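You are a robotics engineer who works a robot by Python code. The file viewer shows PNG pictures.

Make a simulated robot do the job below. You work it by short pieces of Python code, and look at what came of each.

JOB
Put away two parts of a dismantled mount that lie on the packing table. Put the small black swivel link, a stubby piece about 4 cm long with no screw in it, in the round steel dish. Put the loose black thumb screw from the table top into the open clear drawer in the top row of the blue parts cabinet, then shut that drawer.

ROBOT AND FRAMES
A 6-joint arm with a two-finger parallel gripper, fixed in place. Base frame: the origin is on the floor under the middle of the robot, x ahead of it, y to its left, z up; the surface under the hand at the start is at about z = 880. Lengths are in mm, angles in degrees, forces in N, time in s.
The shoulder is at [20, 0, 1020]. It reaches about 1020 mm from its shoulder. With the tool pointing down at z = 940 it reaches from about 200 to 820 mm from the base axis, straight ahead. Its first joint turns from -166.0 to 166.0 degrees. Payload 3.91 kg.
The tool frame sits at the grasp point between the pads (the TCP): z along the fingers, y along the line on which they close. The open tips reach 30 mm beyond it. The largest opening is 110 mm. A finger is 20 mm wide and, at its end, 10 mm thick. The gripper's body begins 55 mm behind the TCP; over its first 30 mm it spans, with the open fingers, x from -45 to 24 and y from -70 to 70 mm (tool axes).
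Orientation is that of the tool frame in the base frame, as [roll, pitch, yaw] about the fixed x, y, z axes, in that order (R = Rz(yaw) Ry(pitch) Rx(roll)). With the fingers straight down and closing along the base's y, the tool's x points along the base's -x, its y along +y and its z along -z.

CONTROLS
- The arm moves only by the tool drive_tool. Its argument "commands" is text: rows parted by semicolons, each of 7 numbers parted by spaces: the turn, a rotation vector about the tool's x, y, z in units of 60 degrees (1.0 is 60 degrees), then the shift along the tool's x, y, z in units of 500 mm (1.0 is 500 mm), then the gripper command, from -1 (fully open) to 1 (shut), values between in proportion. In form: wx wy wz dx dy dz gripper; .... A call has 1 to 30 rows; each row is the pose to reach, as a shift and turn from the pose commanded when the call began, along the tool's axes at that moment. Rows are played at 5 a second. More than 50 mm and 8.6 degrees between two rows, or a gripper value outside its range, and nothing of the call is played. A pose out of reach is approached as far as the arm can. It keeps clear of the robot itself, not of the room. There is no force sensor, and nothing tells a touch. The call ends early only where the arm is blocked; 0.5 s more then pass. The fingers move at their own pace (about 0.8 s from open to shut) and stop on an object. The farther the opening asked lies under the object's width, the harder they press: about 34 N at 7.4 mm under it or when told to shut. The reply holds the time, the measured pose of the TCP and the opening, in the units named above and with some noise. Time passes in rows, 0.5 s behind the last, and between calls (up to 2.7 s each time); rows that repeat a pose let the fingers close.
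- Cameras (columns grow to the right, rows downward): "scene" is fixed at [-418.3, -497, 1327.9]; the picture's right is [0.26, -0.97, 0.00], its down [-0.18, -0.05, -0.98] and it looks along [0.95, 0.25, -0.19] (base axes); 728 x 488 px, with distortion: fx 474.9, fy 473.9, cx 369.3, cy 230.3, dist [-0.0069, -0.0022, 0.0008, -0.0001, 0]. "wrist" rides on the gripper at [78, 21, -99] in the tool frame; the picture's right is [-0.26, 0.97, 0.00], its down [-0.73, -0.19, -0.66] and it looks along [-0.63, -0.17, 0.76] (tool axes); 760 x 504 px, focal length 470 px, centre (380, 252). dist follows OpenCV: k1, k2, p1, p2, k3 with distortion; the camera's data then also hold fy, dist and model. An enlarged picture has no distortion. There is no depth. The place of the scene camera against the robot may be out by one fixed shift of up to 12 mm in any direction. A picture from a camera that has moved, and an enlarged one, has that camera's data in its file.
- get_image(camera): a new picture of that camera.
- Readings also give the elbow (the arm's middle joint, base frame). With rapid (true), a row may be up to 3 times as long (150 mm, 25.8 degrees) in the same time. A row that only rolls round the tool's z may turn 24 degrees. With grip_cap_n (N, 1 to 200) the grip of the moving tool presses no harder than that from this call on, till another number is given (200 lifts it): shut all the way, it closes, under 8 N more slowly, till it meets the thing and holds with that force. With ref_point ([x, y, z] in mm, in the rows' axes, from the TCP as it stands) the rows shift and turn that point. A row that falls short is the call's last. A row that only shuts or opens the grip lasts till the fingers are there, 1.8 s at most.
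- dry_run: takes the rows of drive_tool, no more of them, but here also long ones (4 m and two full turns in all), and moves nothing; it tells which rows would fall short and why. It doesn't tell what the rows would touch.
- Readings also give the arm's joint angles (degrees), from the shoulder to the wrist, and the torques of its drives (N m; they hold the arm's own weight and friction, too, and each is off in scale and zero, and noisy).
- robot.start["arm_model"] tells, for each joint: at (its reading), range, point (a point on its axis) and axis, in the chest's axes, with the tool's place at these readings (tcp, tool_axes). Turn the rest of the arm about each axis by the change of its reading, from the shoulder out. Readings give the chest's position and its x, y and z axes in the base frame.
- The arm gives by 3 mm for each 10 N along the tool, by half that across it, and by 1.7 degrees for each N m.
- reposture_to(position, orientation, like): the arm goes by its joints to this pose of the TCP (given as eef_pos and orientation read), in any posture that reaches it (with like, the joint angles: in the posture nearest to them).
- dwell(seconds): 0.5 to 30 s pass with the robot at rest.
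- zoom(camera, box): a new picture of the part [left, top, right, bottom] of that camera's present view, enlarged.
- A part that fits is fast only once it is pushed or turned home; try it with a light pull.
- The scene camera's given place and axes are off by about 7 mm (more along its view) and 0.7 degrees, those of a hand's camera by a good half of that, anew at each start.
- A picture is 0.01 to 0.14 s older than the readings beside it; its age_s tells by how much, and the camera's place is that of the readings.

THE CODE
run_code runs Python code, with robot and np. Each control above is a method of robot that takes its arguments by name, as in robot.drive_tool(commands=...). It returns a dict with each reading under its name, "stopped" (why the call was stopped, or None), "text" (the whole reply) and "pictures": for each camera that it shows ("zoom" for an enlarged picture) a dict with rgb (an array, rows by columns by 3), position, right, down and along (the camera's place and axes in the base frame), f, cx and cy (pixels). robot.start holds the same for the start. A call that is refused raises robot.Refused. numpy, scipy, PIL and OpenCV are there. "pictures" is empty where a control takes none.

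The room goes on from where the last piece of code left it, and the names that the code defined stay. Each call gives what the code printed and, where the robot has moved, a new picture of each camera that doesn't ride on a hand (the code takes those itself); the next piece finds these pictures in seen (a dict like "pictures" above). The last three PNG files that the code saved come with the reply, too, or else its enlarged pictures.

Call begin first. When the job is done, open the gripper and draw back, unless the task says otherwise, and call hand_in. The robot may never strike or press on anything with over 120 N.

Request:
begin()

```text
The code runs in /workdir/runs/start0.
time_s: 0.0
eef_pos: [361.5, -71.8, 1359.2]
orientation: [179.9, 0.2, 180.0]
width: 110.0
joint angles: [11.7, -0.4, 0.0, 68.0, 0.1, 112.3, -11.7]
joint torques: [0.22, -7.93, 0.13, -9.46, 0.07, 0.02, 0.07]
elbow: [-11.3, 7.1, 1438.5]
chest position: [-0.3, 0.3, 1019.4]
chest axes: [[1.0, 0.0, 0.0], [0.0, 1.0, 0.0], [0.0, 0.0, 1.0]]
at 0 s; pictures: scene
```

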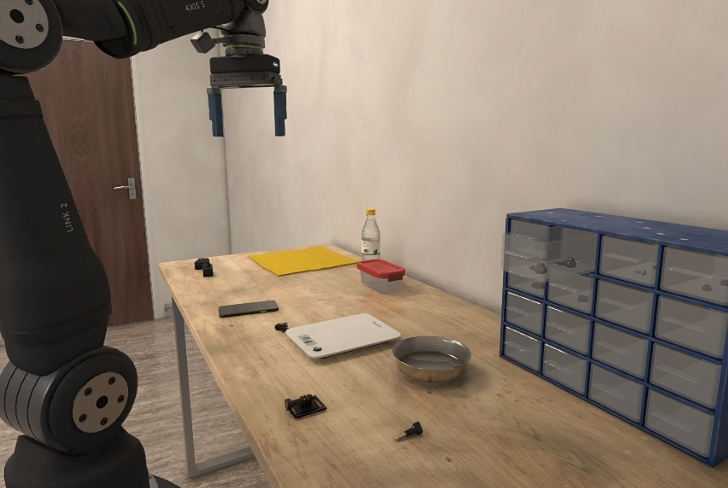

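```python
import json
print({k:v for k,v in robot.start.items() if k not in('pictures','text')})
from PIL import Image
def save(p,name):
    Image.fromarray(p['rgb']).save(name)
r=robot.get_image(camera='wrist'); p=r['pictures']['wrist']; save(p,'w0.png')
print({k:v for k,v in p.items() if k!='rgb'})
r=robot.zoom(camera='scene',box=[260,320,480,468]); save(r['pictures']['zoom'],'z1.png')
r=robot.zoom(camera='scene',box=[480,190,728,356]); save(r['pictures']['zoom'],'z2.png')
```

```text
{'stopped': None, 'time_s': 0.0, 'eef_pos': [361.5, -71.8, 1359.2], 'orientation': [179.9, 0.2, 180.0], 'width': 110.0, 'joint angles': [11.7, -0.4, 0.0, 68.0, 0.1, 112.3, -11.7], 'joint torques': [0.22, -7.93, 0.13, -9.46, 0.07, 0.02, 0.07], 'elbow': [-11.3, 7.1, 1438.5], 'chest position': [-0.3, 0.3, 1019.4], 'chest axes': [[1.0, 0.0, 0.0], [0.0, 1.0, 0.0], [0.0, 0.0, 1.0]], 'arm_model': {'at': [11.73, -0.37, 0.0, 68.02, 0.1, 112.29, -11.67], 'range': [[-164.0, 164.0], [-84.0, 118.0], [0.0, 0.0], [2.0, 152.0], [-164.0, 164.0], [-115.0, 115.0], [-172.0, 172.0]], 'point': [[20.0, 0.0, -170.0], [20.0, 0.0, 0.0], [19.2, 0.2, 126.0], [-12.0, 6.6, 419.8], [115.1, -19.7, 440.7], [361.4, -70.9, 544.1], [361.5, -70.8, 474.1]], 'axis': [[0.0, 0.0, -1.0], [0.2032, 0.9791, 0.0], [0.0, 0.0, 0.0], [0.2032, 0.9791, 0.0], [0.9056, -0.188, 0.3802], [0.2026, 0.9793, 0.0017], [0.0014, 0.0014, -1.0]], 'slides': [False, False, False, False, False, False, False], 'tcp': [361.7, -70.6, 339.1], 'tool_axes': [[-1.0, 0.0002, -0.0014], [0.0002, 1.0, 0.0014], [0.0014, 0.0014, -1.0]]}}
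{'position': array([ 282.7,  -50.2, 1458.2]), 'right': array([0.2577, 0.9662, 0.0029]), 'down': array([ 0.7287, -0.1964,  0.6561]), 'along': array([ 0.6345, -0.167 , -0.7547]), 'f': 470.2, 'cx': 380.0, 'cy': 252.0, 'age_s': 0.031}
at 0 s; pictures: w0.png, z1.png, z2.png
```

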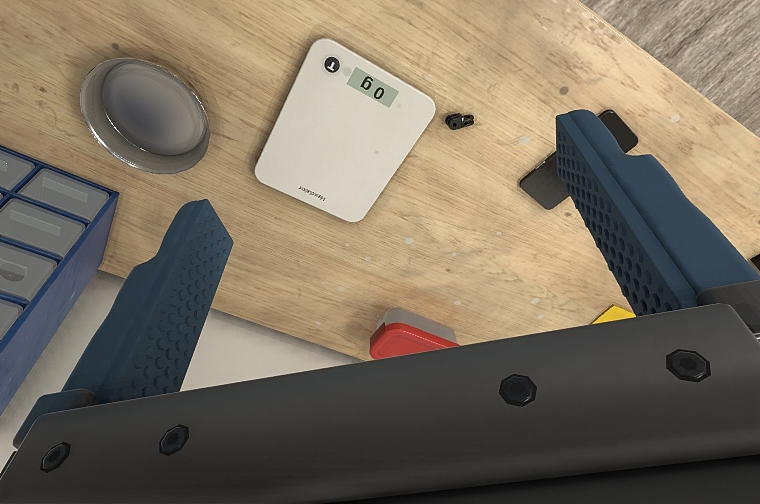

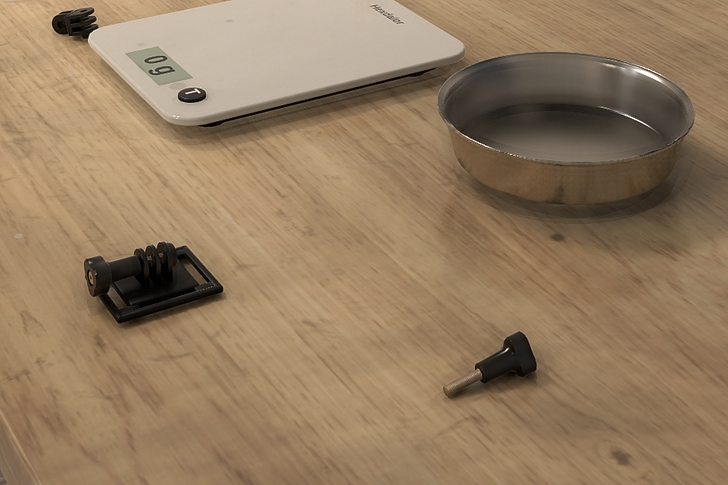

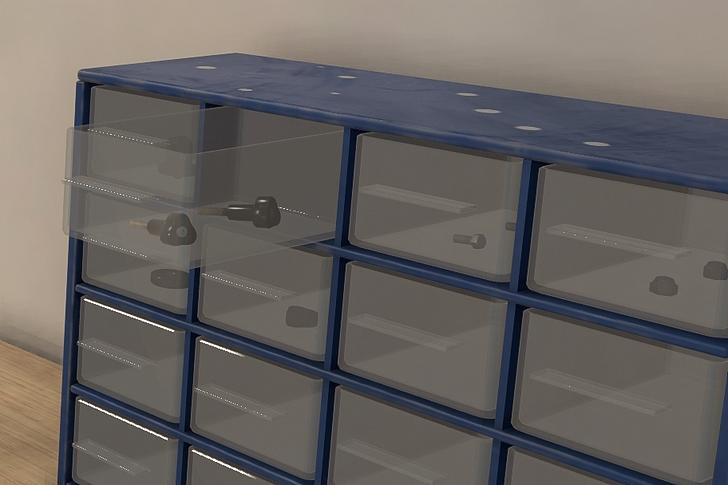

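```python
from scipy.spatial.transform import Rotation as Rot
import cv2
r=robot.zoom(camera='scene',box=[170,240,250,294]); save(r['pictures']['zoom'],'z1.png')
r=robot.zoom(camera='scene',box=[245,300,325,354]); save(r['pictures']['zoom'],'z2.png')
r=robot.zoom(camera='wrist',box=[410,85,510,151]); save(r['pictures']['zoom'],'z3.png')
S=robot.start['pictures']['scene']
print({k:v for k,v in S.items() if k!='rgb'})
W0=p
def ray(p,u,v):
    x=(u-p['cx'])/p['f']; y=(v-p['cy'])/p.get('fy',p['f'])
    if p.get('dist') is not None:
        K=np.array([[p['f'],0,p['cx']],[0,p.get('fy',p['f']),p['cy']],[0,0,1.]])
        x,y=cv2.undistortPoints(np.array([[[u,v]]],float),K,np.array(p['dist'],float))[0,0]
    d=np.array(p['along'])+x*np.array(p['right'])+y*np.array(p['down'])
    return np.array(p['position'],float), d/np.linalg.norm(d)
def onz(p,u,v,z):
    o,d=ray(p,u,v); return o+d*(z-o[2])/d[2]
def tri(*obs):
    A=np.zeros((3,3));b=np.zeros(3);rs=[]
    for p,u,v in obs:
        o,d=ray(p,u,v);M=np.eye(3)-np.outer(d,d);A+=M;b+=M@o;rs.append((o,M))
    X=np.linalg.solve(A,b)
    return X,[round(float(np.linalg.norm(M@(X-o))),1) for o,M in rs]
def proj(p,X):
    d=np.array(X,float)-np.array(p['position']);z=d@p['along']
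    return np.array([p['cx']+p['f']*(d@p['right'])/z,p['cy']+p.get('fy',p['f'])*(d@p['down'])/z])
np.set_printoptions(precision=1,suppress=True)
print('link',tri((S,281,327),(W0,459,121)))
print('T button',tri((S,318,349),(W0,331,64)))
print('dish',onz(S,431,350,915),onz(W0,145,114,915))
print('screw',onz(S,412,431,886),'mount',onz(S,305,405,886))
print('cab corner',tri((S,501,357),(W0,118,193)))
```

```text
{'position': array([-418.3, -497. , 1327.9]), 'right': array([ 0.2587, -0.9659,  0.    ]), 'down': array([-0.1829, -0.049 , -0.9819]), 'along': array([ 0.9485,  0.2541, -0.1893]), 'f': 474.9, 'cx': 369.3, 'cy': 230.3, 'fy': 473.9, 'dist': array([-0.0069, -0.0022,  0.0008, -0.0001,  0.    ]), 'model': 'radial', 'age_s': 0.021}
link (array([571.5, -15.9, 883. ]), [4.4, 4.4])
T button (array([ 456.8, -153.1,  893.8]), [2.4, 2.4])
dish [ 465.4 -387.3  915. ] [ 449.8 -389.3  915. ]
screw [ 234.6 -390.1  886. ] mount [ 259.8 -203.   886. ]
cab corner (array([ 561.2, -524.7,  872.7]), [0.6, 0.6])
at 0 s; pictures: z1.png, z2.png, z3.png
```

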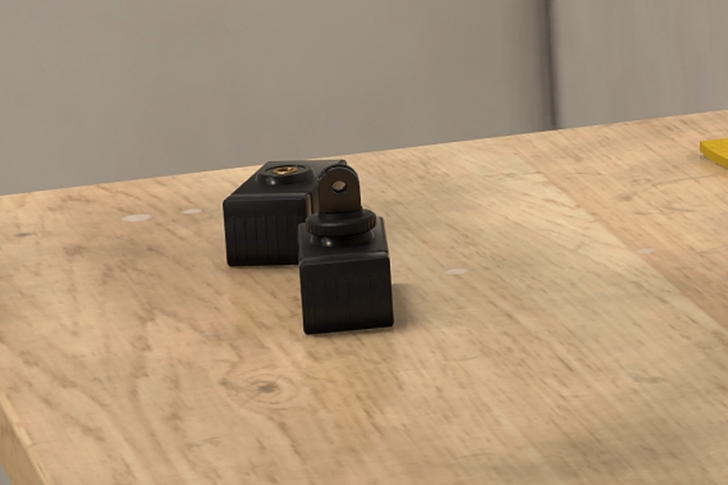

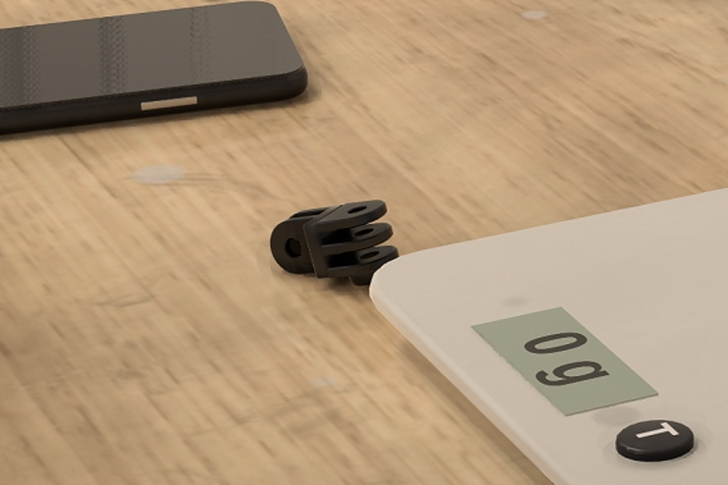

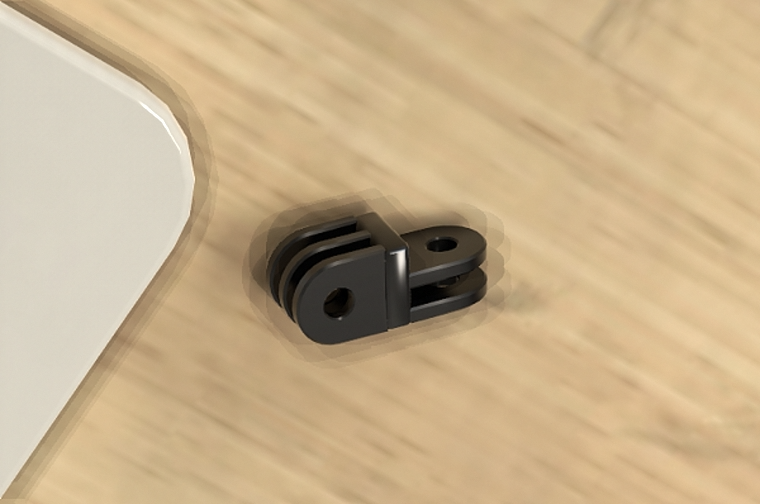

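```python
state={'pos':np.array(robot.start['eef_pos']),'ori':np.array(robot.start['orientation']),'g':-1.0}
def Rof(o): return Rot.from_euler('xyz',o,degrees=True)
def upd(r):
    if 'eef_pos' in r:
        state['pos']=np.array(r['eef_pos']);state['ori']=np.array(r['orientation']);state['w']=r['width'];state['last']=r
def rep(r):
    print('t',r.get('time_s'),'pos',r.get('eef_pos'),'ori',r.get('orientation'),'w',r.get('width'),'stop',r.get('stopped'),'J',r.get('joint angles'),'T',r.get('joint torques'))
def Rdown(yaw):  # tool down; yaw=0: closing along base y, tool x along -x
    return Rot.from_euler('z',yaw,degrees=True)*Rot.from_matrix(np.diag([-1.,1,-1]))
def gw(w): return 1-2*w/110.
def rows_to(pos,R,g,step,astep,hold=0):
    R0=Rof(state['ori']);p0=state['pos']
    if R is None: R=R0
    rv=(R0.inv()*R).as_rotvec(degrees=True); d=R0.inv().apply(np.array(pos,float)-p0)
    n=int(max(1,np.ceil(np.linalg.norm(d)/step),np.ceil(np.linalg.norm(rv)/astep)))
    rows=[list(rv*(i/n)/60)+list(d*(i/n)/500)+[g] for i in range(1,n+1)]
    rows+= [rows[-1]]*hold
    return rows
def fmt(rows): return '; '.join(' '.join('%.5f'%x for x in r) for r in rows)
def move(pos,R=None,g=None,step=30,astep=6,hold=0,quiet=False,**kw):
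    if g is None: g=state['g']
    state['g']=g
    if R is None: R=Rof(state['ori'])
    for k in range(8):
        rows=rows_to(pos,R,g,step,astep,hold)
        r=robot.drive_tool(commands=fmt(rows[:30]),**kw); upd(r)
        if len(rows)<=30 or r['stopped']: break
    if not quiet or r['stopped']: rep(r)
    return r
def dry(pos,R):
    rows=rows_to(pos,R,state['g'],150,20)
    print(robot.dry_run(commands=fmt(rows))['text'])
def grip(g,n=1,**kw):
    state['g']=g
    r=robot.drive_tool(commands=fmt([[0]*6+[g]]*n),**kw); upd(r); rep(r); return r
def wp(name=None):
    r=robot.get_image(camera='wrist'); p=r['pictures']['wrist']
    if name: save(p,name)
    return p
def zm(cam,box,name=None):
    p=robot.zoom(camera=cam,box=[int(b) for b in box])['pictures']['zoom']
    if name: save(p,name)
    return p
def zat(cam,X,half,name=None):
    p=wp() if cam=='wrist' else S
    u,v=proj(p,X); H,Wd=p['rgb'].shape[:2]; hv=half*H/Wd
    u=np.clip(u,half,Wd-half); v=np.clip(v,hv,H-hv)
    return zm(cam,[u-half,v-hv,u+half,v+hv],name)
Z0=r['pictures']['zoom']
print({k:v for k,v in Z0.items() if k!='rgb'})
print(onz(Z0,285,290,884),onz(Z0,487,265,884), onz(Z0,190,170,893))
move([540,-15,1090],Rdown(0))
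W1=wp('w1.png'); Z1=zat('wrist',[571,-16,883],90,'z1.png')
```

```text
{'position': array([ 282.7,  -50.2, 1458.2]), 'right': array([0.3, 1. , 0. ]), 'down': array([ 0.7, -0.2,  0.7]), 'along': array([ 0.6, -0.2, -0.8]), 'f': 3573.6, 'cx': -228.0, 'cy': 1270.4, 'age_s': 0.031}
[572.5 -34.5 884. ] [577.   -0.3 884. ] [542.9 -46.4 893. ]
t 2.7 pos [540.9, -13.8, 1088.9] ori [-180.0, -0.2, -180.0] w 110.0 stop None J [1.5, 23.4, 0.0, 80.2, 0.0, 76.7, -1.5] T [0.58, -18.44, 0.26, -8.98, 0.13, -0.04, -0.03]
at 3 s; pictures: scene, w1.png, z1.png
```

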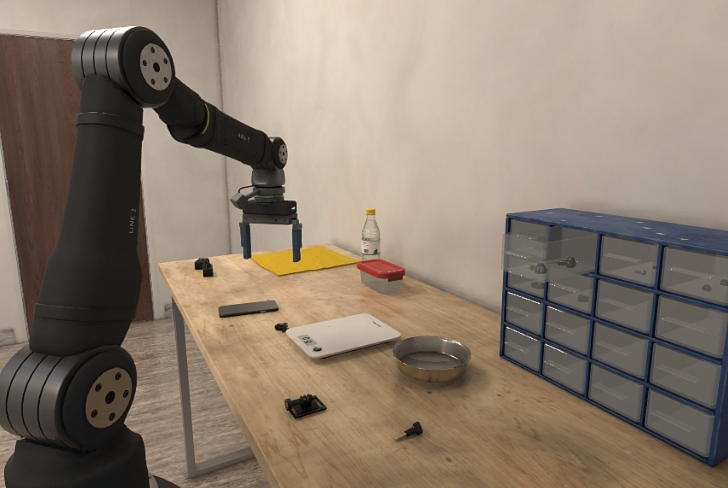

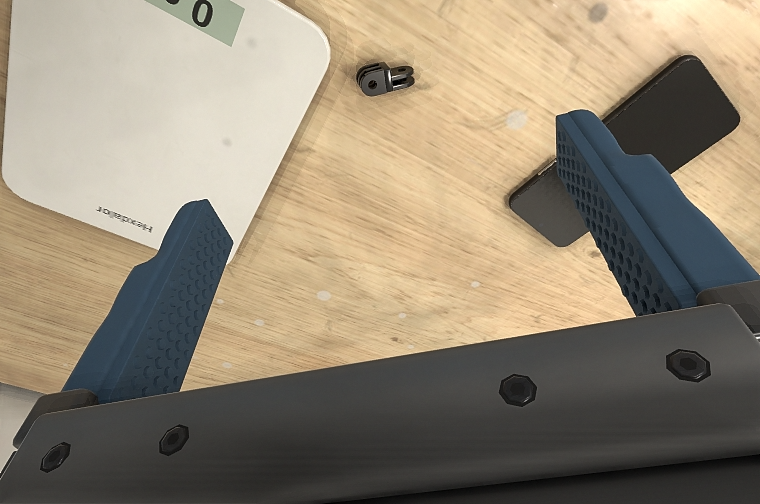

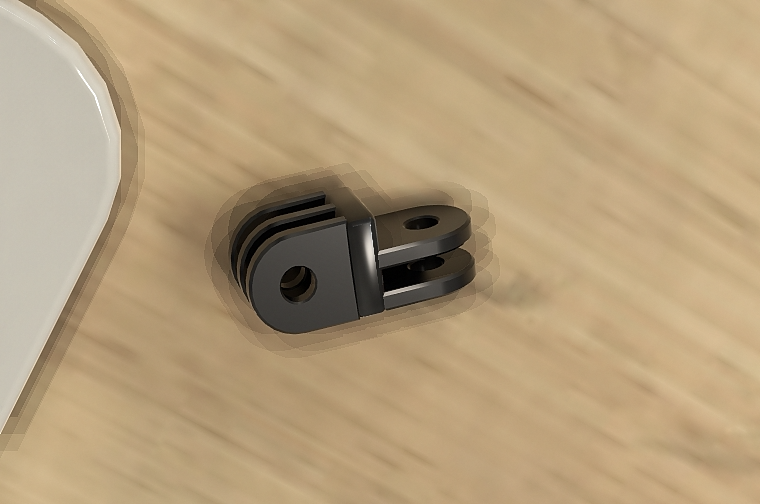

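```python
views=[]
def snap(name=None):
    r=robot.get_image(camera='wrist'); p=r['pictures']['wrist']
    p['tcp']=state['pos'].copy(); p['ori']=state['ori'].copy()
    if name: save(p,name)
    views.append(p); return p
W1=snap()
move([571,-50,1040],Rdown(82)); W2=snap('w2.png'); Z2=zat('wrist',[571,-16,883],80,'z2.png')
move([560,-30,1060],Rdown(40)); W2b=snap()
move([560,0,1060],Rdown(-45)); W2c=snap()
move([575,10,1040],Rdown(-97)); W3=snap(); Z3=zat('wrist',[571,-16,883],80,'z3.png')
```

```text
t 6.0 pos [569.5, -50.2, 1040.2] ori [-179.9, -0.1, -97.9] w 110.0 stop None J [5.1, 29.7, 0.0, 78.7, -0.1, 71.6, -87.2] T [0.03, -21.25, 0.16, -8.85, -0.03, -0.08, 0.09]
t 8.1 pos [561.4, -29.0, 1060.3] ori [-180.0, 0.0, -140.0] w 110.0 stop None J [3.1, 27.2, 0.0, 79.2, 0.1, 73.5, -43.1] T [0.4, -20.12, -0.11, -8.74, 0.11, -0.07, 0.0]
t 11.5 pos [559.4, -0.6, 1059.8] ori [179.9, 0.0, 134.9] w 110.0 stop None J [0.1, 26.9, 0.0, 79.5, 0.1, 73.4, 44.9] T [0.42, -19.99, 0.09, -8.83, 0.07, -0.13, 0.07]
t 13.6 pos [573.8, 8.6, 1040.6] ori [-179.9, 0.0, 82.7] w 110.0 stop None J [-0.9, 30.0, 0.0, 78.0, 0.0, 72.1, 98.2] T [-0.55, -21.14, 0.12, -8.84, 0.09, -0.01, 0.01]
at 14 s; pictures: scene, w2.png, z2.png, z3.png
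```

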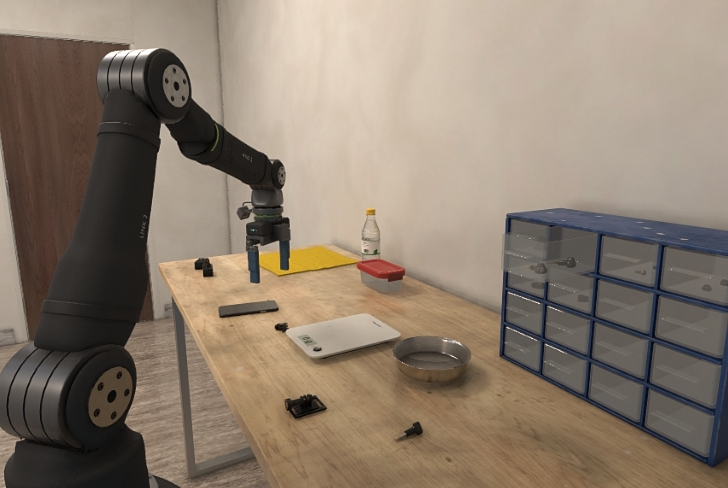

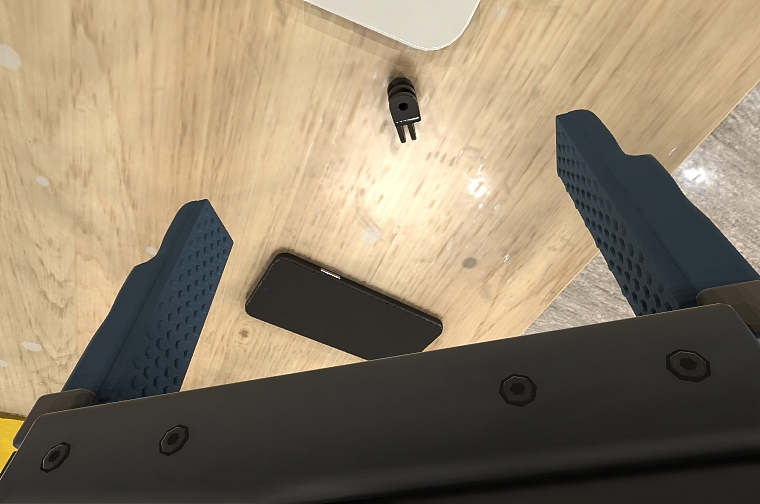

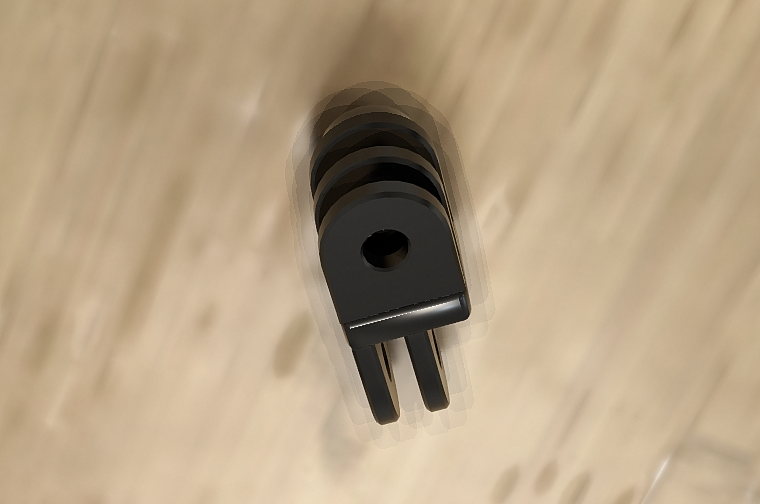

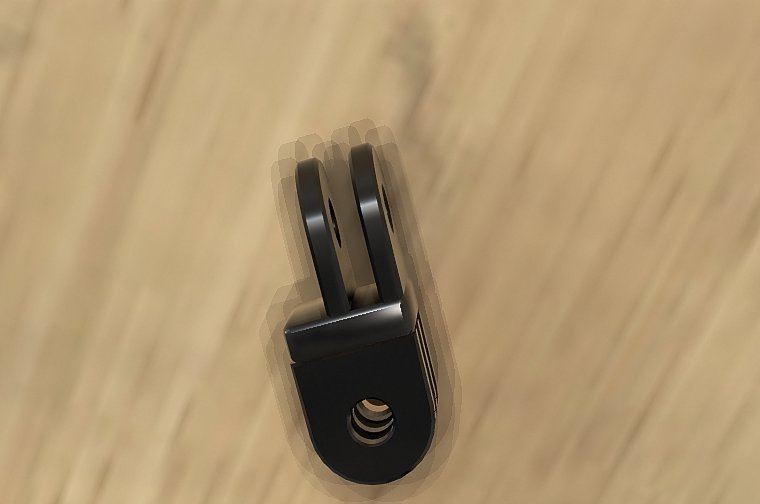

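```python
from scipy.optimize import least_squares
def camR(p): return np.array([p['right'],p['down'],p['along']]).T
hand=np.zeros((504,760),np.uint8)
cv2.fillPoly(hand,[np.array([[0,504],[0,430],[30,385],[55,380],[120,265],[175,200],[210,190],[240,240],[190,380],[625,310],[548,175],[548,108],[595,102],[665,148],[760,265],[760,504]])],255)
def ortho(p,z,cx,cy,half=300,res=0.6,ret=False):
    n=int(2*half/res); gx,gy=np.meshgrid(cx-half+res*np.arange(n),cy+half-res*np.arange(n))
    d=np.stack([gx,gy,np.full_like(gx,z)],-1)-np.array(p['position'])
    c=d@camR(p); u=p['cx']+p['f']*c[...,0]/c[...,2]; v=p['cy']+p['f']*c[...,1]/c[...,2]
    u[c[...,2]<10]=-100
    im=cv2.remap(p['rgb'],u.astype('f4'),v.astype('f4'),cv2.INTER_LINEAR)
    if not ret: return im
    m=cv2.remap(255-hand,u.astype('f4'),v.astype('f4'),cv2.INTER_NEAREST)
    return im,m,u,v
def feats(p,cx,cy):
    im,m,u,v=ortho(p,875,cx,cy,ret=True)
    hsv=cv2.cvtColor(im,cv2.COLOR_RGB2HSV)
    wood=((hsv[...,1]>45)&(hsv[...,2]>90)&(hsv[...,0]>8)&(hsv[...,0]<24)).astype('u1')*255
    wood=cv2.morphologyEx(wood,cv2.MORPH_CLOSE,np.ones((15,15)))
    m=cv2.erode(m&wood,np.ones((21,21)))
    g=cv2.cvtColor(im,cv2.COLOR_RGB2GRAY).astype('f4'); g=np.clip(128+6*(g-cv2.GaussianBlur(g,(0,0),10)),0,255).astype('u1')
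    k,d=cv2.SIFT_create(3000,contrastThreshold=0.02).detectAndCompute(g,m)
    xy=np.array([q.pt for q in k]).astype('f4')
    uv=np.c_[cv2.remap(u.astype('f4'),xy[:,:1],xy[:,1:],cv2.INTER_LINEAR),cv2.remap(v.astype('f4'),xy[:,:1],xy[:,1:],cv2.INTER_LINEAR)]
    return xy,d,uv
def matchall(vs,cx,cy):
    F=[feats(p,cx,cy) for p in vs]; M=[]
    for i in range(len(vs)):
        for j in range(i):
            m=cv2.BFMatcher().knnMatch(F[i][1],F[j][1],k=2)
            m=[a for a,b in m if a.distance<0.8*b.distance and np.linalg.norm(F[i][0][a.queryIdx]-F[j][0][a.trainIdx])<40]
            if len(m)<10: continue
            a=np.array([q.queryIdx for q in m]);b=np.array([q.trainIdx for q in m])
            H,ok=cv2.findHomography(F[i][0][a],F[j][0][b],cv2.RANSAC,2.0); ok=ok[:,0]>0
            M.append((vs[i],vs[j],F[i][2][a[ok]],F[j][2][b[ok]]))
    return M
M=matchall(views,570,0); print([len(m[2]) for m in M])
def corr(p,x):
    q=dict(p); C=camR(p); C2=C@Rot.from_rotvec(x[3:6],degrees=True).as_matrix()
    q['position']=np.array(p['position'])+C@x[:3]; q['right'],q['down'],q['along']=C2.T
    return q
def plane(p,uv,z):
    d=np.c_[(uv[:,0]-p['cx'])/p['f'],(uv[:,1]-p['cy'])/p['f'],np.ones(len(uv))]@camR(p).T
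    return (p['position']+d*((z-p['position'][2])/d[:,2])[:,None])[:,:2]
def res(x):
    o=[((plane(corr(a,x),ua,x[6])-plane(corr(b,x),ub,x[6]))/np.sqrt(len(ua))*3).ravel() for a,b,ua,ub in M]
    return np.concatenate(o+[x[:3]/3,x[3:6]/0.35])
sol=least_squares(res,np.r_[np.zeros(6),875.]); X=sol.x
np.set_printoptions(precision=2,suppress=True)
print(X, np.sqrt(np.diag(np.linalg.inv(sol.jac.T@sol.jac))))
for a,b,ua,ub in M: print((plane(corr(a,X),ua,X[6])-plane(corr(b,X),ub,X[6])).mean(0),end=' ')
print()
for xx in (np.zeros(6),X):
    print('hole',tri((corr(Z0,xx),339,302),(corr(Z1,xx),298,284),(corr(Z2,xx),385,249),(corr(Z3,xx),371,422)))
    print('blk',tri((corr(Z1,xx),362,222),(corr(Z2,xx),466,297),(corr(Z3,xx),286,332)),tri((corr(Z1,xx),373,312),(corr(Z2,xx),347,328),(corr(Z3,xx),408,303)))
```

```text
[217, 472, 248, 284, 128, 221, 108, 162, 76, 236]
[ -2.83   4.92  -2.6   -0.18   1.25  -0.98 897.05] [0.67 2.13 2.32 0.09 0.2  0.23 3.45]
[0.95 0.65] [1.81 1.78] [0.8 1.2] [2.03 1.28] [0.85 0.47] [ 0.24 -0.62] [1.19 1.08] [-0.37  0.16] [-0.6  -0.78] [-1.19 -0.46] 
hole (array([565.95, -26.43, 904.55]), [0.7, 2.2, 2.1, 1.1])
blk (array([560.38, -15.15, 899.36]), [1.8, 1.8, 1.5]) (array([574.19, -17.02, 899.13]), [1.9, 2.0, 1.1])
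hole (array([566.37, -24.26, 916.43]), [4.0, 2.3, 1.4, 1.1])
blk (array([560.78, -15.01, 910.79]), [0.7, 0.5, 0.4]) (array([574.32, -16.46, 910.61]), [0.8, 0.6, 0.2])
at 14 s; pictures: none, as the robot has not moved
```

```python
views.append(W0)
move([575,90,1060],Rdown(-97)); snap()
move([480,-80,1060],Rdown(-97)); snap()
move([460,-200,1080],Rdown(-97)); Wd1=snap('w1.png')
move([420,-300,1120],Rdown(-60)); Wd2=snap('w2.png')
move([400,-150,1120],Rdown(0)); snap()
move([440,0,1060],Rdown(0)); snap()
M=matchall(views,540,-80); print([len(m[2]) for m in M])
M=[m for m in M if len(m[2])>25]
sol=least_squares(res,np.r_[np.zeros(6),875.],loss='soft_l1'); X=sol.x
print(X, np.sqrt(np.diag(np.linalg.inv(sol.jac.T@sol.jac))))
for a,b,ua,ub in M: print((plane(corr(a,X),ua,X[6])-plane(corr(b,X),ub,X[6])).mean(0),end=' ')
print()
for xx in (np.zeros(6),X):
    print('hole',tri((corr(Z0,xx),339,302),(corr(Z1,xx),298,284),(corr(Z2,xx),385,249),(corr(Z3,xx),371,422)))
    print('blk',tri((corr(Z1,xx),362,222),(corr(Z2,xx),466,297),(corr(Z3,xx),286,332)),tri((corr(Z1,xx),373,312),(corr(Z2,xx),347,328),(corr(Z3,xx),408,303)))
```

```text
t 14.7 pos [576.7, 91.5, 1061.6] ori [-179.8, 0.1, 83.2] w 110.0 stop None J [-9.3, 30.3, 0.0, 74.6, 0.0, 75.3, 106.1] T [0.67, -21.37, 0.37, -9.28, 0.13, 0.04, 0.01]
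t 16.6 pos [480.7, -80.9, 1057.8] ori [-179.8, -0.1, 83.3] w 110.0 stop None J [10.0, 18.2, 0.0, 92.0, 0.1, 69.9, 86.7] T [-0.36, -15.19, -0.03, -8.9, 0.02, 0.07, 0.08]
t 17.9 pos [458.6, -201.8, 1078.9] ori [179.4, -0.1, 82.8] w 110.0 stop None J [24.8, 18.7, 0.0, 87.9, 0.3, 72.9, 72.4] T [-0.34, -16.14, 0.1, -8.95, 0.04, -0.13, 0.07]
t 19.8 pos [419.7, -297.2, 1119.4] ori [-179.6, -0.1, 120.1] w 110.0 stop None J [36.4, 19.4, 0.0, 80.9, -0.4, 79.9, 23.5] T [0.76, -16.16, 0.37, -9.69, 0.08, 0.06, 0.07]
t 22.2 pos [399.4, -151.3, 1122.9] ori [-179.8, 0.2, -179.7] w 110.0 stop None J [21.7, 7.1, 0.0, 94.8, -0.1, 77.8, -21.9] T [0.81, -10.81, 0.27, -9.9, 0.14, 0.03, 0.05]
t 23.8 pos [441.2, 1.4, 1061.0] ori [-179.9, -0.1, 179.5] w 110.0 stop None J [-0.2, 12.2, 0.0, 98.8, 0.0, 69.1, 0.6] T [0.27, -12.87, 0.21, -8.8, 0.13, -0.12, 0.06]
[215, 500, 280, 321, 154, 260, 92, 168, 75, 187, 188, 160, 172, 148, 148, 174, 174, 174, 204, 295, 232, 105, 120, 63, 135, 16, 49, 43, 66, 353, 17, 36, 36, 180, 177, 122, 134, 197, 143, 277, 161, 97, 123, 56, 226, 228, 247, 245, 242, 344, 418, 52, 38, 251]
[  1.38  31.55 -39.17   0.08  -0.02   0.07 929.16] [0.13 5.74 6.62 0.02 0.02 0.02 8.75]
[3.11 1.59] [2.4  1.79] [-0.81  0.07] [2.63 1.83] [-0.09  0.25] [0.59 0.02] [2.76 0.51] [-0.22 -1.13] [ 0.57 -1.32] [-0.51 -1.34] [2.5  1.19] [-0.27 -0.52] [ 0.2  -0.65] [-0.32 -0.42] [0.42 0.87] [2.54 1.6 ] [ 0.03 -0.37] [ 0.4  -0.18] [-0.3  -0.08] [0.71 0.97] [0.08 0.11] [-0.97 -0.65] [1.11 1.  ] [-0.63 -0.49] [-0.79 -0.82] [-1.44 -1.57] [0.56 0.41] [-1.2  -1.67] [-0.55 -1.18] [0.02 0.53] [0.84 0.71] [1.28 2.08] [1.79 0.41] [-0.93 -1.16] [-0.27 -1.33] [-1.18 -1.24] [-0.59  0.15] [-1.   -0.86] [-1.11 -0.75] [-0.64 -0.44] [-0.22  0.53] [-1.1  -1.88] [2.76 0.44] [-0.05 -1.26] [ 0.65 -1.39] [-0.27 -1.35] [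 0.4 -0. ] [-0.07 -0.87] [-0.2  -0.88] [ 0.41 -0.76] [ 0.78 -0.26] [ 0.9 -0.3] 
hole (array([565.95, -26.43, 904.55]), [0.7, 2.2, 2.1, 1.1])
blk (array([560.38, -15.15, 899.36]), [1.8, 1.8, 1.5]) (array([574.19, -17.02, 899.13]), [1.9, 2.0, 1.1])
hole (array([565.96, -25.48, 950.22]), [1.0, 1.9, 0.5, 1.0])
blk (array([560.3 , -14.42, 944.74]), [1.0, 0.7, 0.6]) (array([574.37, -16.31, 944.49]), [1.2, 0.9, 0.9])
at 24 s; pictures: scene, w1.png, w2.png
```

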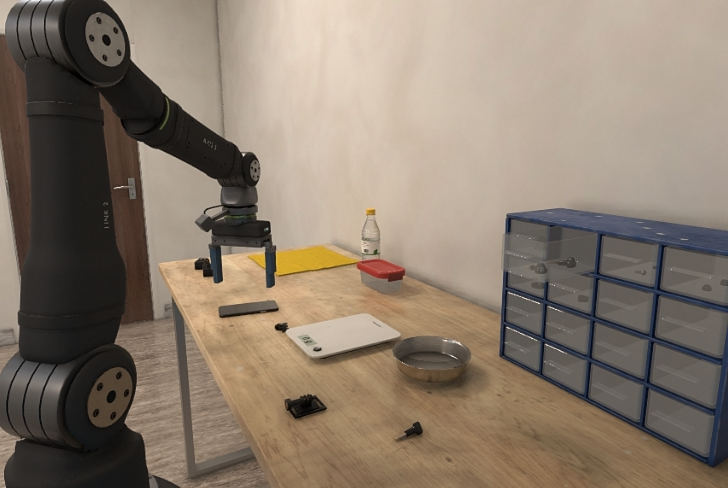

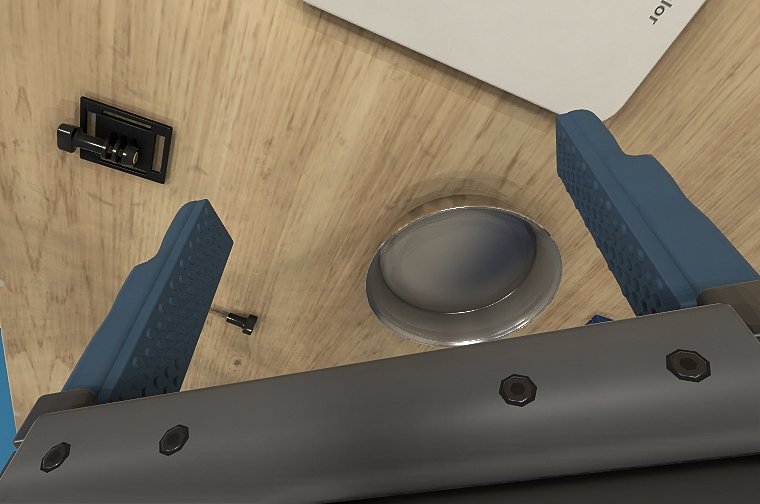

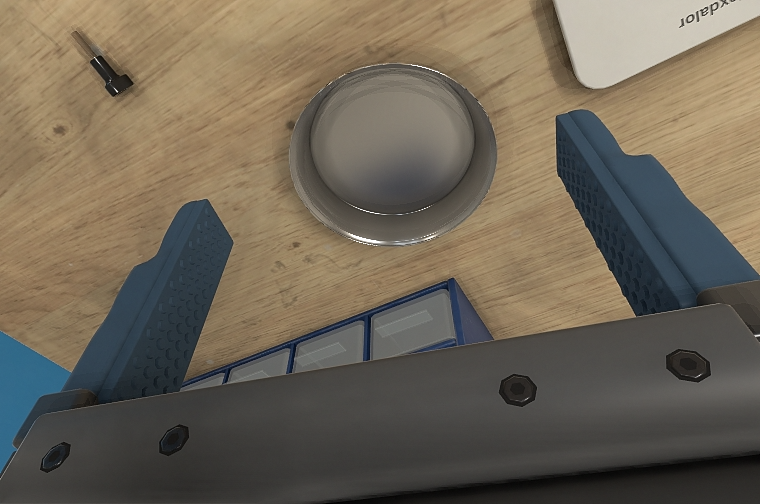

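```python
move([470,-30,1070],Rot.from_euler('y',25,degrees=True)*Rdown(0)); snap('w1.png')
move([470,-60,1070],Rot.from_euler('x',-22,degrees=True)*Rot.from_euler('y',15,degrees=True)*Rdown(0)); snap()
move([520,-30,1070],Rot.from_euler('x',22,degrees=True)*Rdown(-90)); snap('w2.png')
M=matchall(views[1:],520,-60); M=[m for m in M if len(m[2])>25]; print(len(M))
def res(x):
    o=[((plane(corr(a,x),ua,x[6])-plane(corr(b,x),ub,x[6]))/np.sqrt(len(ua))*0.5).ravel() for a,b,ua,ub in M]
    return np.concatenate(o+[x[:3]/2.5,x[3:6]/0.3])
sol=least_squares(res,np.r_[np.zeros(6),875.]); X=sol.x
print(X, np.sqrt(np.diag(np.linalg.inv(sol.jac.T@sol.jac))))
print(np.sqrt(np.mean([((plane(corr(a,X),ua,X[6])-plane(corr(b,X),ub,X[6]))**2).mean() for a,b,ua,ub in M])))
for xx in (np.zeros(6),X):
    print('hole',tri((corr(Z0,xx),339,302),(corr(Z1,xx),298,284),(corr(Z2,xx),385,249),(corr(Z3,xx),371,422)))
    print('blk',tri((corr(Z1,xx),362,222),(corr(Z2,xx),466,297),(corr(Z3,xx),286,332)),tri((corr(Z1,xx),373,312),(corr(Z2,xx),347,328),(corr(Z3,xx),408,303)))
    q=views[-1]; Rq=Rof(q['ori'])
    print([proj(corr(q,xx),q['tcp']+Rq.apply(t)) for t in ([10,55,30],[-10,55,30],[10,-55,30],[-10,-55,30])])
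```

```text
t 25.3 pos [470.0, -30.2, 1068.7] ori [179.6, -24.7, -179.6] w 110.0 stop None J [3.4, 27.2, 0.0, 80.7, -1.3, 96.7, -3.6] T [-0.22, -19.57, 0.21, -8.37, 0.0, 0.46, 0.06]
t 26.7 pos [471.6, -60.9, 1070.2] ori [-157.2, -14.1, 174.0] w 110.0 stop None J [-1.5, 23.4, 0.0, 86.5, -20.8, 87.2, 8.8] T [-0.4, -17.5, 0.07, -8.45, -0.38, 0.24, 0.04]
t 30.3 pos [519.6, -29.7, 1069.6] ori [180.0, -21.9, 90.0] w 110.0 stop None J [12.0, 23.7, 0.0, 85.0, 22.0, 77.1, 72.0] T [-0.15, -18.24, 0.19, -9.3, 0.42, 0.04, 0.03]
75
[  1.19  -1.35  -1.66   0.03   0.04  -0.03 879.61] [0.6  0.66 0.75 0.08 0.09 0.08 0.88]
1.0032450871255978
hole (array([565.95, -26.43, 904.55]), [0.7, 2.2, 2.1, 1.1])
blk (array([560.38, -15.15, 899.36]), [1.8, 1.8, 1.5]) (array([574.19, -17.02, 899.13]), [1.9, 2.0, 1.1])
[array([557.58, 101.76]), array([558.73, 161.28]), array([209.42, 186.02]), array([237.1 , 232.48])]
hole (array([565.91, -25.47, 900.45]), [1.3, 2.1, 0.5, 0.8])
blk (array([560.19, -14.53, 894.77]), [1.1, 0.8, 0.5]) (array([574.28, -16.39, 894.52]), [1.3, 1.0, 0.7])
[array([550.97, 108.64]), array([552.63, 166.92]), array([207.3 , 190.99]), array([234.82, 236.64])]
at 30 s; pictures: scene, w1.png, w2.png
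```

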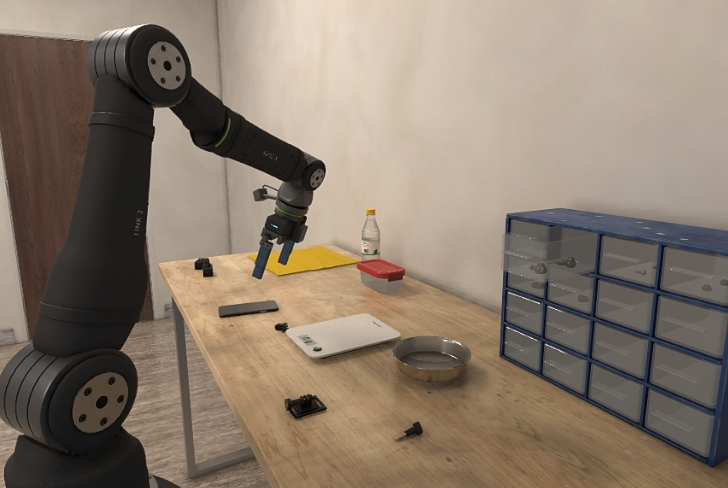

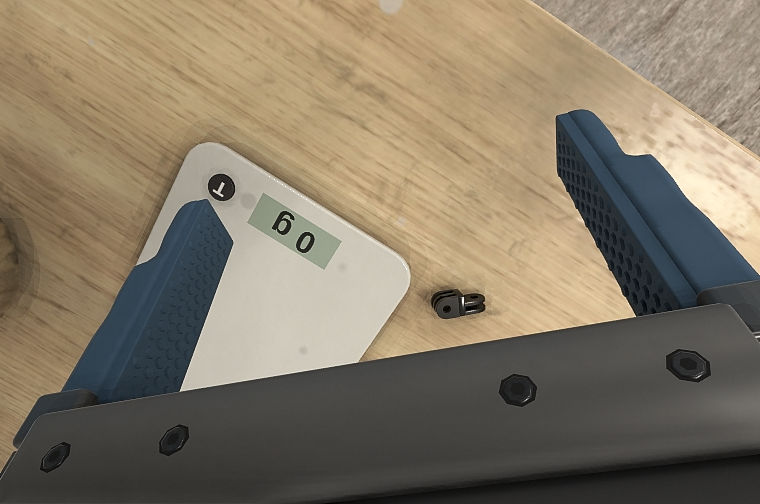

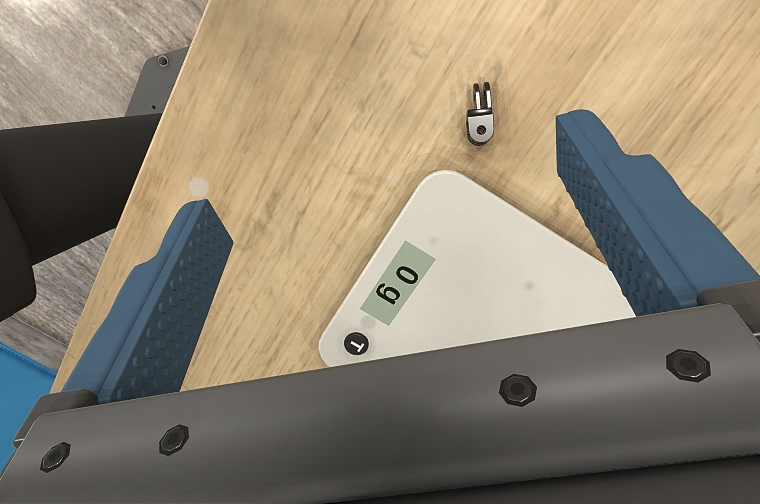

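```python
def cw(name=None): return corr(snap(name),X)
def cz(Xp,half,name=None): return corr(zat('wrist',Xp,half,name),X)
def mark(p,pts,name,col=(255,0,0)):
    im=p['rgb'].copy()
    for q in pts:
        u,v=proj(p,q); cv2.circle(im,(int(round(u)),int(round(v))),3,col,-1)
    Image.fromarray(im).save(name)
Rl=Rdown(-97.5)
move([566.7,-19,990],Rl,g=gw(40))
move([566.7,-19,950],Rl,step=15)
p=cw()
tips=[np.array([566.7,-19,913])+Rl.apply([a,b,30]) for a in(-10,10) for b in (-30,-20,20,30)]
mark(p,tips,'w1.png')
# dish
a=corr(Wd1,X);b=corr(Wd2,X)
def circ(P):
    P=np.array(P)[:,:2];A=np.c_[2*P,np.ones(len(P))];s=np.linalg.lstsq(A,(P**2).sum(1),rcond=None)[0];return s[:2],np.sqrt(s[2]+s[0]**2+s[1]**2)
for z in (905,915,925):
    print(z,circ([onz(a,u,v,z) for u,v in[(366,285),(562,262),(465,207),(460,346),(400,226)]]),circ([onz(b,u,v,z) for u,v in[(289,160),(497,148),(395,63),(390,246)]]))
```

```text
t 31.5 pos [565.9, -19.9, 990.4] ori [179.8, -0.1, 82.5] w 39.9 stop None J [2.1, 31.9, 0.0, 83.3, 0.1, 64.6, 95.3] T [-0.17, -20.76, 0.19, -8.33, -0.01, -0.07, 0.07]
t 32.4 pos [565.2, -17.6, 950.0] ori [-179.8, 0.1, 82.6] w 39.9 stop None J [1.9, 35.0, 0.0, 85.1, 0.0, 60.1, 95.6] T [-0.04, -21.98, -0.02, -7.86, 0.12, -0.1, 0.03]
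905 (array([ 451.12, -405.06]), np.float64(79.68073186242512)) (array([ 456.4, -395.8]), np.float64(78.83734970996898))
915 (array([ 452.51, -394.88]), np.float64(76.77149181552659)) (array([ 454.59, -390.11]), np.float64(76.32949750917761))
925 (array([ 453.91, -384.7 ]), np.float64(73.86225176862902)) (array([ 452.78, -384.41]), np.float64(73.8216453083869))
at 32 s; pictures: scene, w1.png
```

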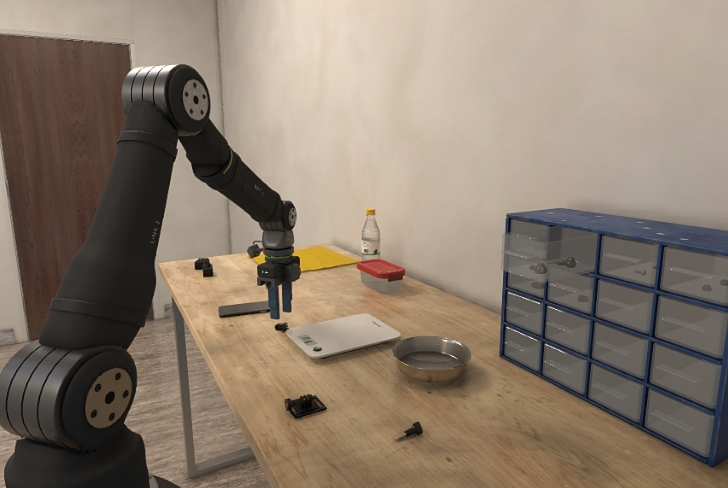

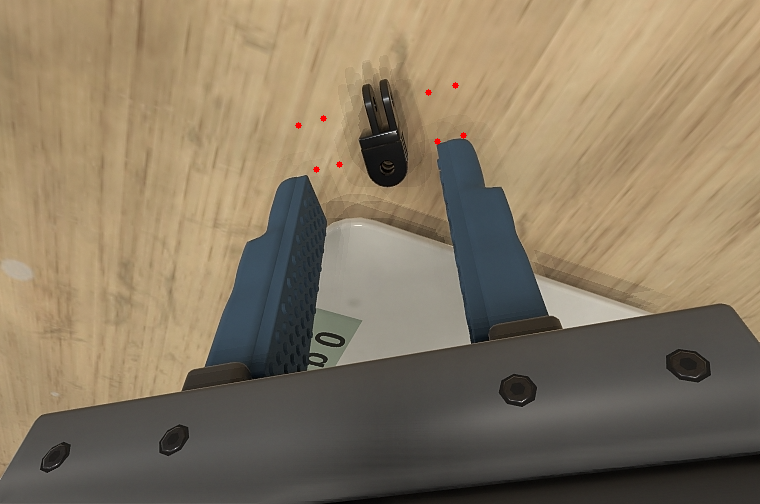

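```python
move([566.7,-19.5,925],Rl,step=10)
move([566.7,-19.5,914],Rl,step=6)
p=cw('w1.png')
grip(1,n=1,grip_cap_n=20)
r=robot.dwell(seconds=0.7);upd(r);rep(r)
p=cw('w2.png')
```

```text
t 33.4 pos [569.2, -20.6, 924.6] ori [-179.8, 0.0, 82.6] w 39.9 stop None J [2.1, 37.3, 0.0, 85.7, 0.0, 57.2, 95.3] T [0.06, -22.33, 0.1, -7.97, 0.08, -0.09, 0.09]
t 34.0 pos [566.5, -19.0, 915.1] ori [179.8, -0.1, 82.6] w 39.9 stop None J [2.0, 37.6, 0.0, 86.9, 0.1, 55.2, 95.3] T [-0.07, -22.38, 0.42, -7.47, 0.1, -0.09, 0.07]
t 35.8 pos [566.4, -19.0, 915.1] ori [179.8, -0.1, 82.6] w 14.8 stop None J [2.0, 37.6, 0.0, 86.9, 0.1, 55.2, 95.3] T [-0.07, -22.3, -0.03, -7.51, 0.07, -0.04, 0.02]
t 36.5 pos [566.4, -19.0, 915.1] ori [179.8, -0.1, 82.6] w 14.8 stop None J [2.0, 37.6, 0.0, 86.9, 0.1, 55.2, 95.3] T [0.01, -22.18, -0.01, -7.63, 0.05, 0.0, 0.05]
at 37 s; pictures: scene, w1.png, w2.png
```

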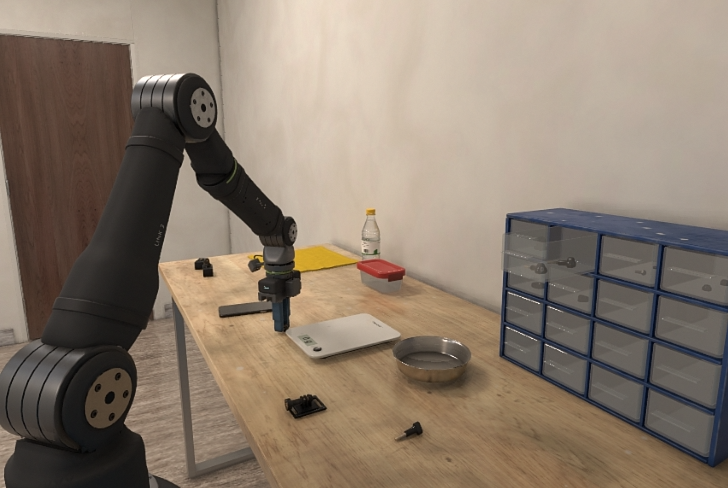

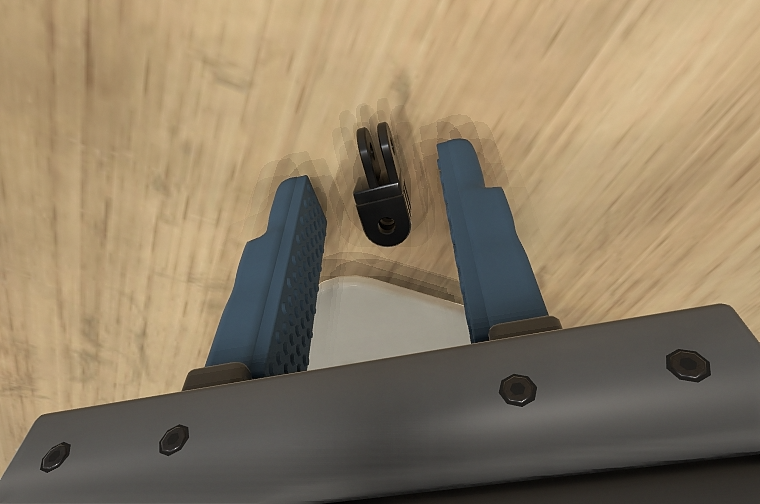

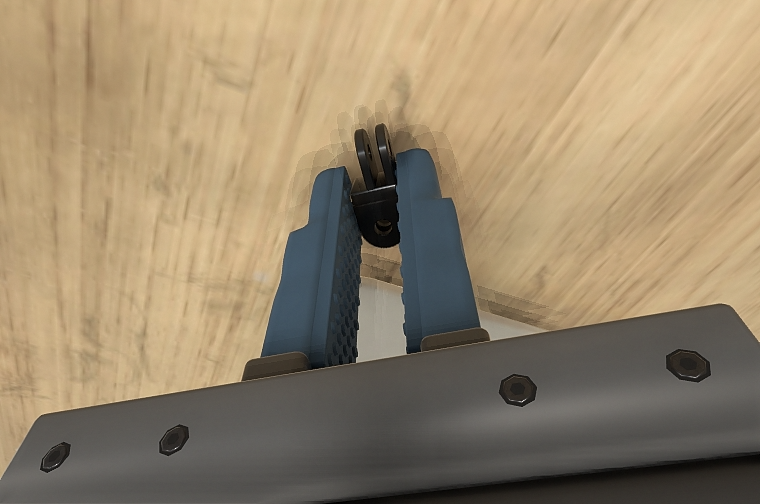

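```python
move([566.5,-19,960],Rl,step=12)
move([520,-150,1080],Rl)
p=cw('w1.png')
b=corr(Wd2,X)
print('cab base wrist',[onz(b,u,v,880) for u,v in[(453,278),(290,343),(185,384)]])
print('cab base scene',onz(S,501,357,880),onz(S,712,465,880))
A0=onz(S,501,357,880);B0=onz(S,712,465,880);e=(B0-A0)/np.linalg.norm(B0-A0);n=np.array([e[1],-e[0],0]);print(e,n)
def onplane(p,u,v,P,n):
    o,d=ray(p,u,v);return o+d*((P-o)@n)/(d@n)
for uv in[(507,214),(549,226),(600,233),(597,276),(547,268)]: print(uv,onplane(S,*uv,A0,n))
Q=onplane(S,597,234,A0,n)
print('drawer near side front',onplane(S,547,243,Q,e),onplane(S,546,282,Q,e))
```

```text
t 37.7 pos [565.5, -19.0, 958.9] ori [-179.9, 0.1, 82.2] w 14.8 stop None J [2.0, 34.2, 0.0, 84.7, 0.0, 61.2, 96.0] T [-0.01, -21.18, 0.04, -8.36, 0.08, 0.05, 0.05]
t 39.6 pos [521.0, -150.1, 1080.9] ori [-180.0, 0.0, 82.5] w 14.8 stop None J [16.7, 24.1, 0.0, 80.6, 0.1, 75.3, 80.6] T [-0.55, -18.17, 0.19, -9.26, 0.02, 0.0, 0.06]
cab base wrist [array([ 554.93, -515.75,  880.  ]), array([ 412.  , -664.01,  880.  ]), array([ 295.13, -783.21,  880.  ])]
cab base scene [ 544.52 -523.83  880.  ] [ 272.34 -808.58  880.  ]
[-0.69 -0.72  0.  ] [-0.72  0.69  0.  ]
(507, 214) [ 548.2  -519.98 1182.03]
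(549, 226) [ 479.04 -592.34 1173.58]
(600, 233) [ 410.54 -664.   1177.55]
(597, 276) [ 409.3  -665.3  1105.17]
(547, 268) [ 477.47 -593.97 1095.56]
drawer near side front [ 324.59 -574.84 1174.02] [ 327.68 -577.8  1112.16]
at 40 s; pictures: scene, w1.png
```

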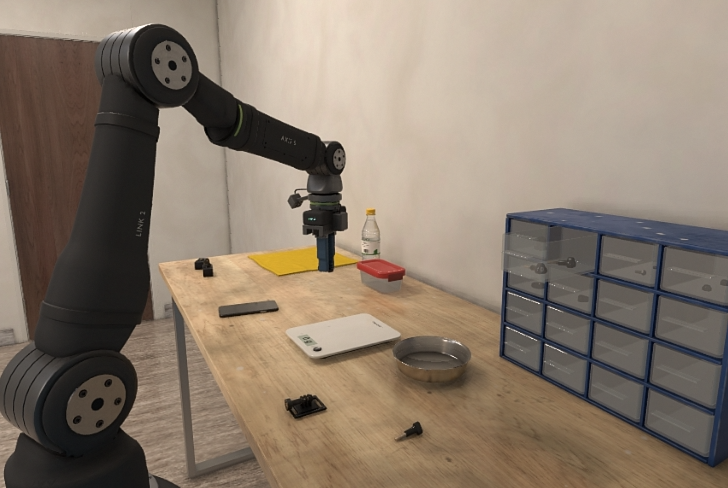

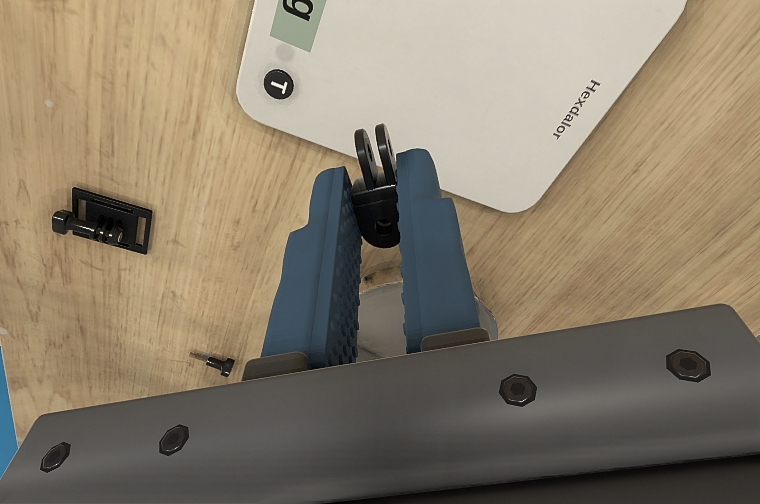

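```python
move([455,-380,1010],Rl,step=25)
p=cw('w1.png')
move([455,-381,940],Rl,step=15)
p=cw('w2.png')
zm('scene',[370,290,500,390],'z1.png')
```

```text
t 42.0 pos [455.9, -381.5, 1008.8] ori [-180.0, 0.0, 82.5] w 14.8 stop None J [41.2, 34.7, 0.0, 75.7, 0.1, 69.6, 56.1] T [-0.48, -22.56, 0.22, -8.65, 0.02, -0.1, 0.07]
t 43.5 pos [453.8, -379.5, 939.9] ori [-180.0, 0.0, 82.5] w 14.8 stop None J [41.1, 39.1, 0.0, 79.9, 0.1, 61.0, 56.2] T [-0.54, -23.38, 0.22, -8.19, 0.04, 0.02, 0.03]
at 43 s; pictures: scene, w1.png, w2.png, z1.png
```

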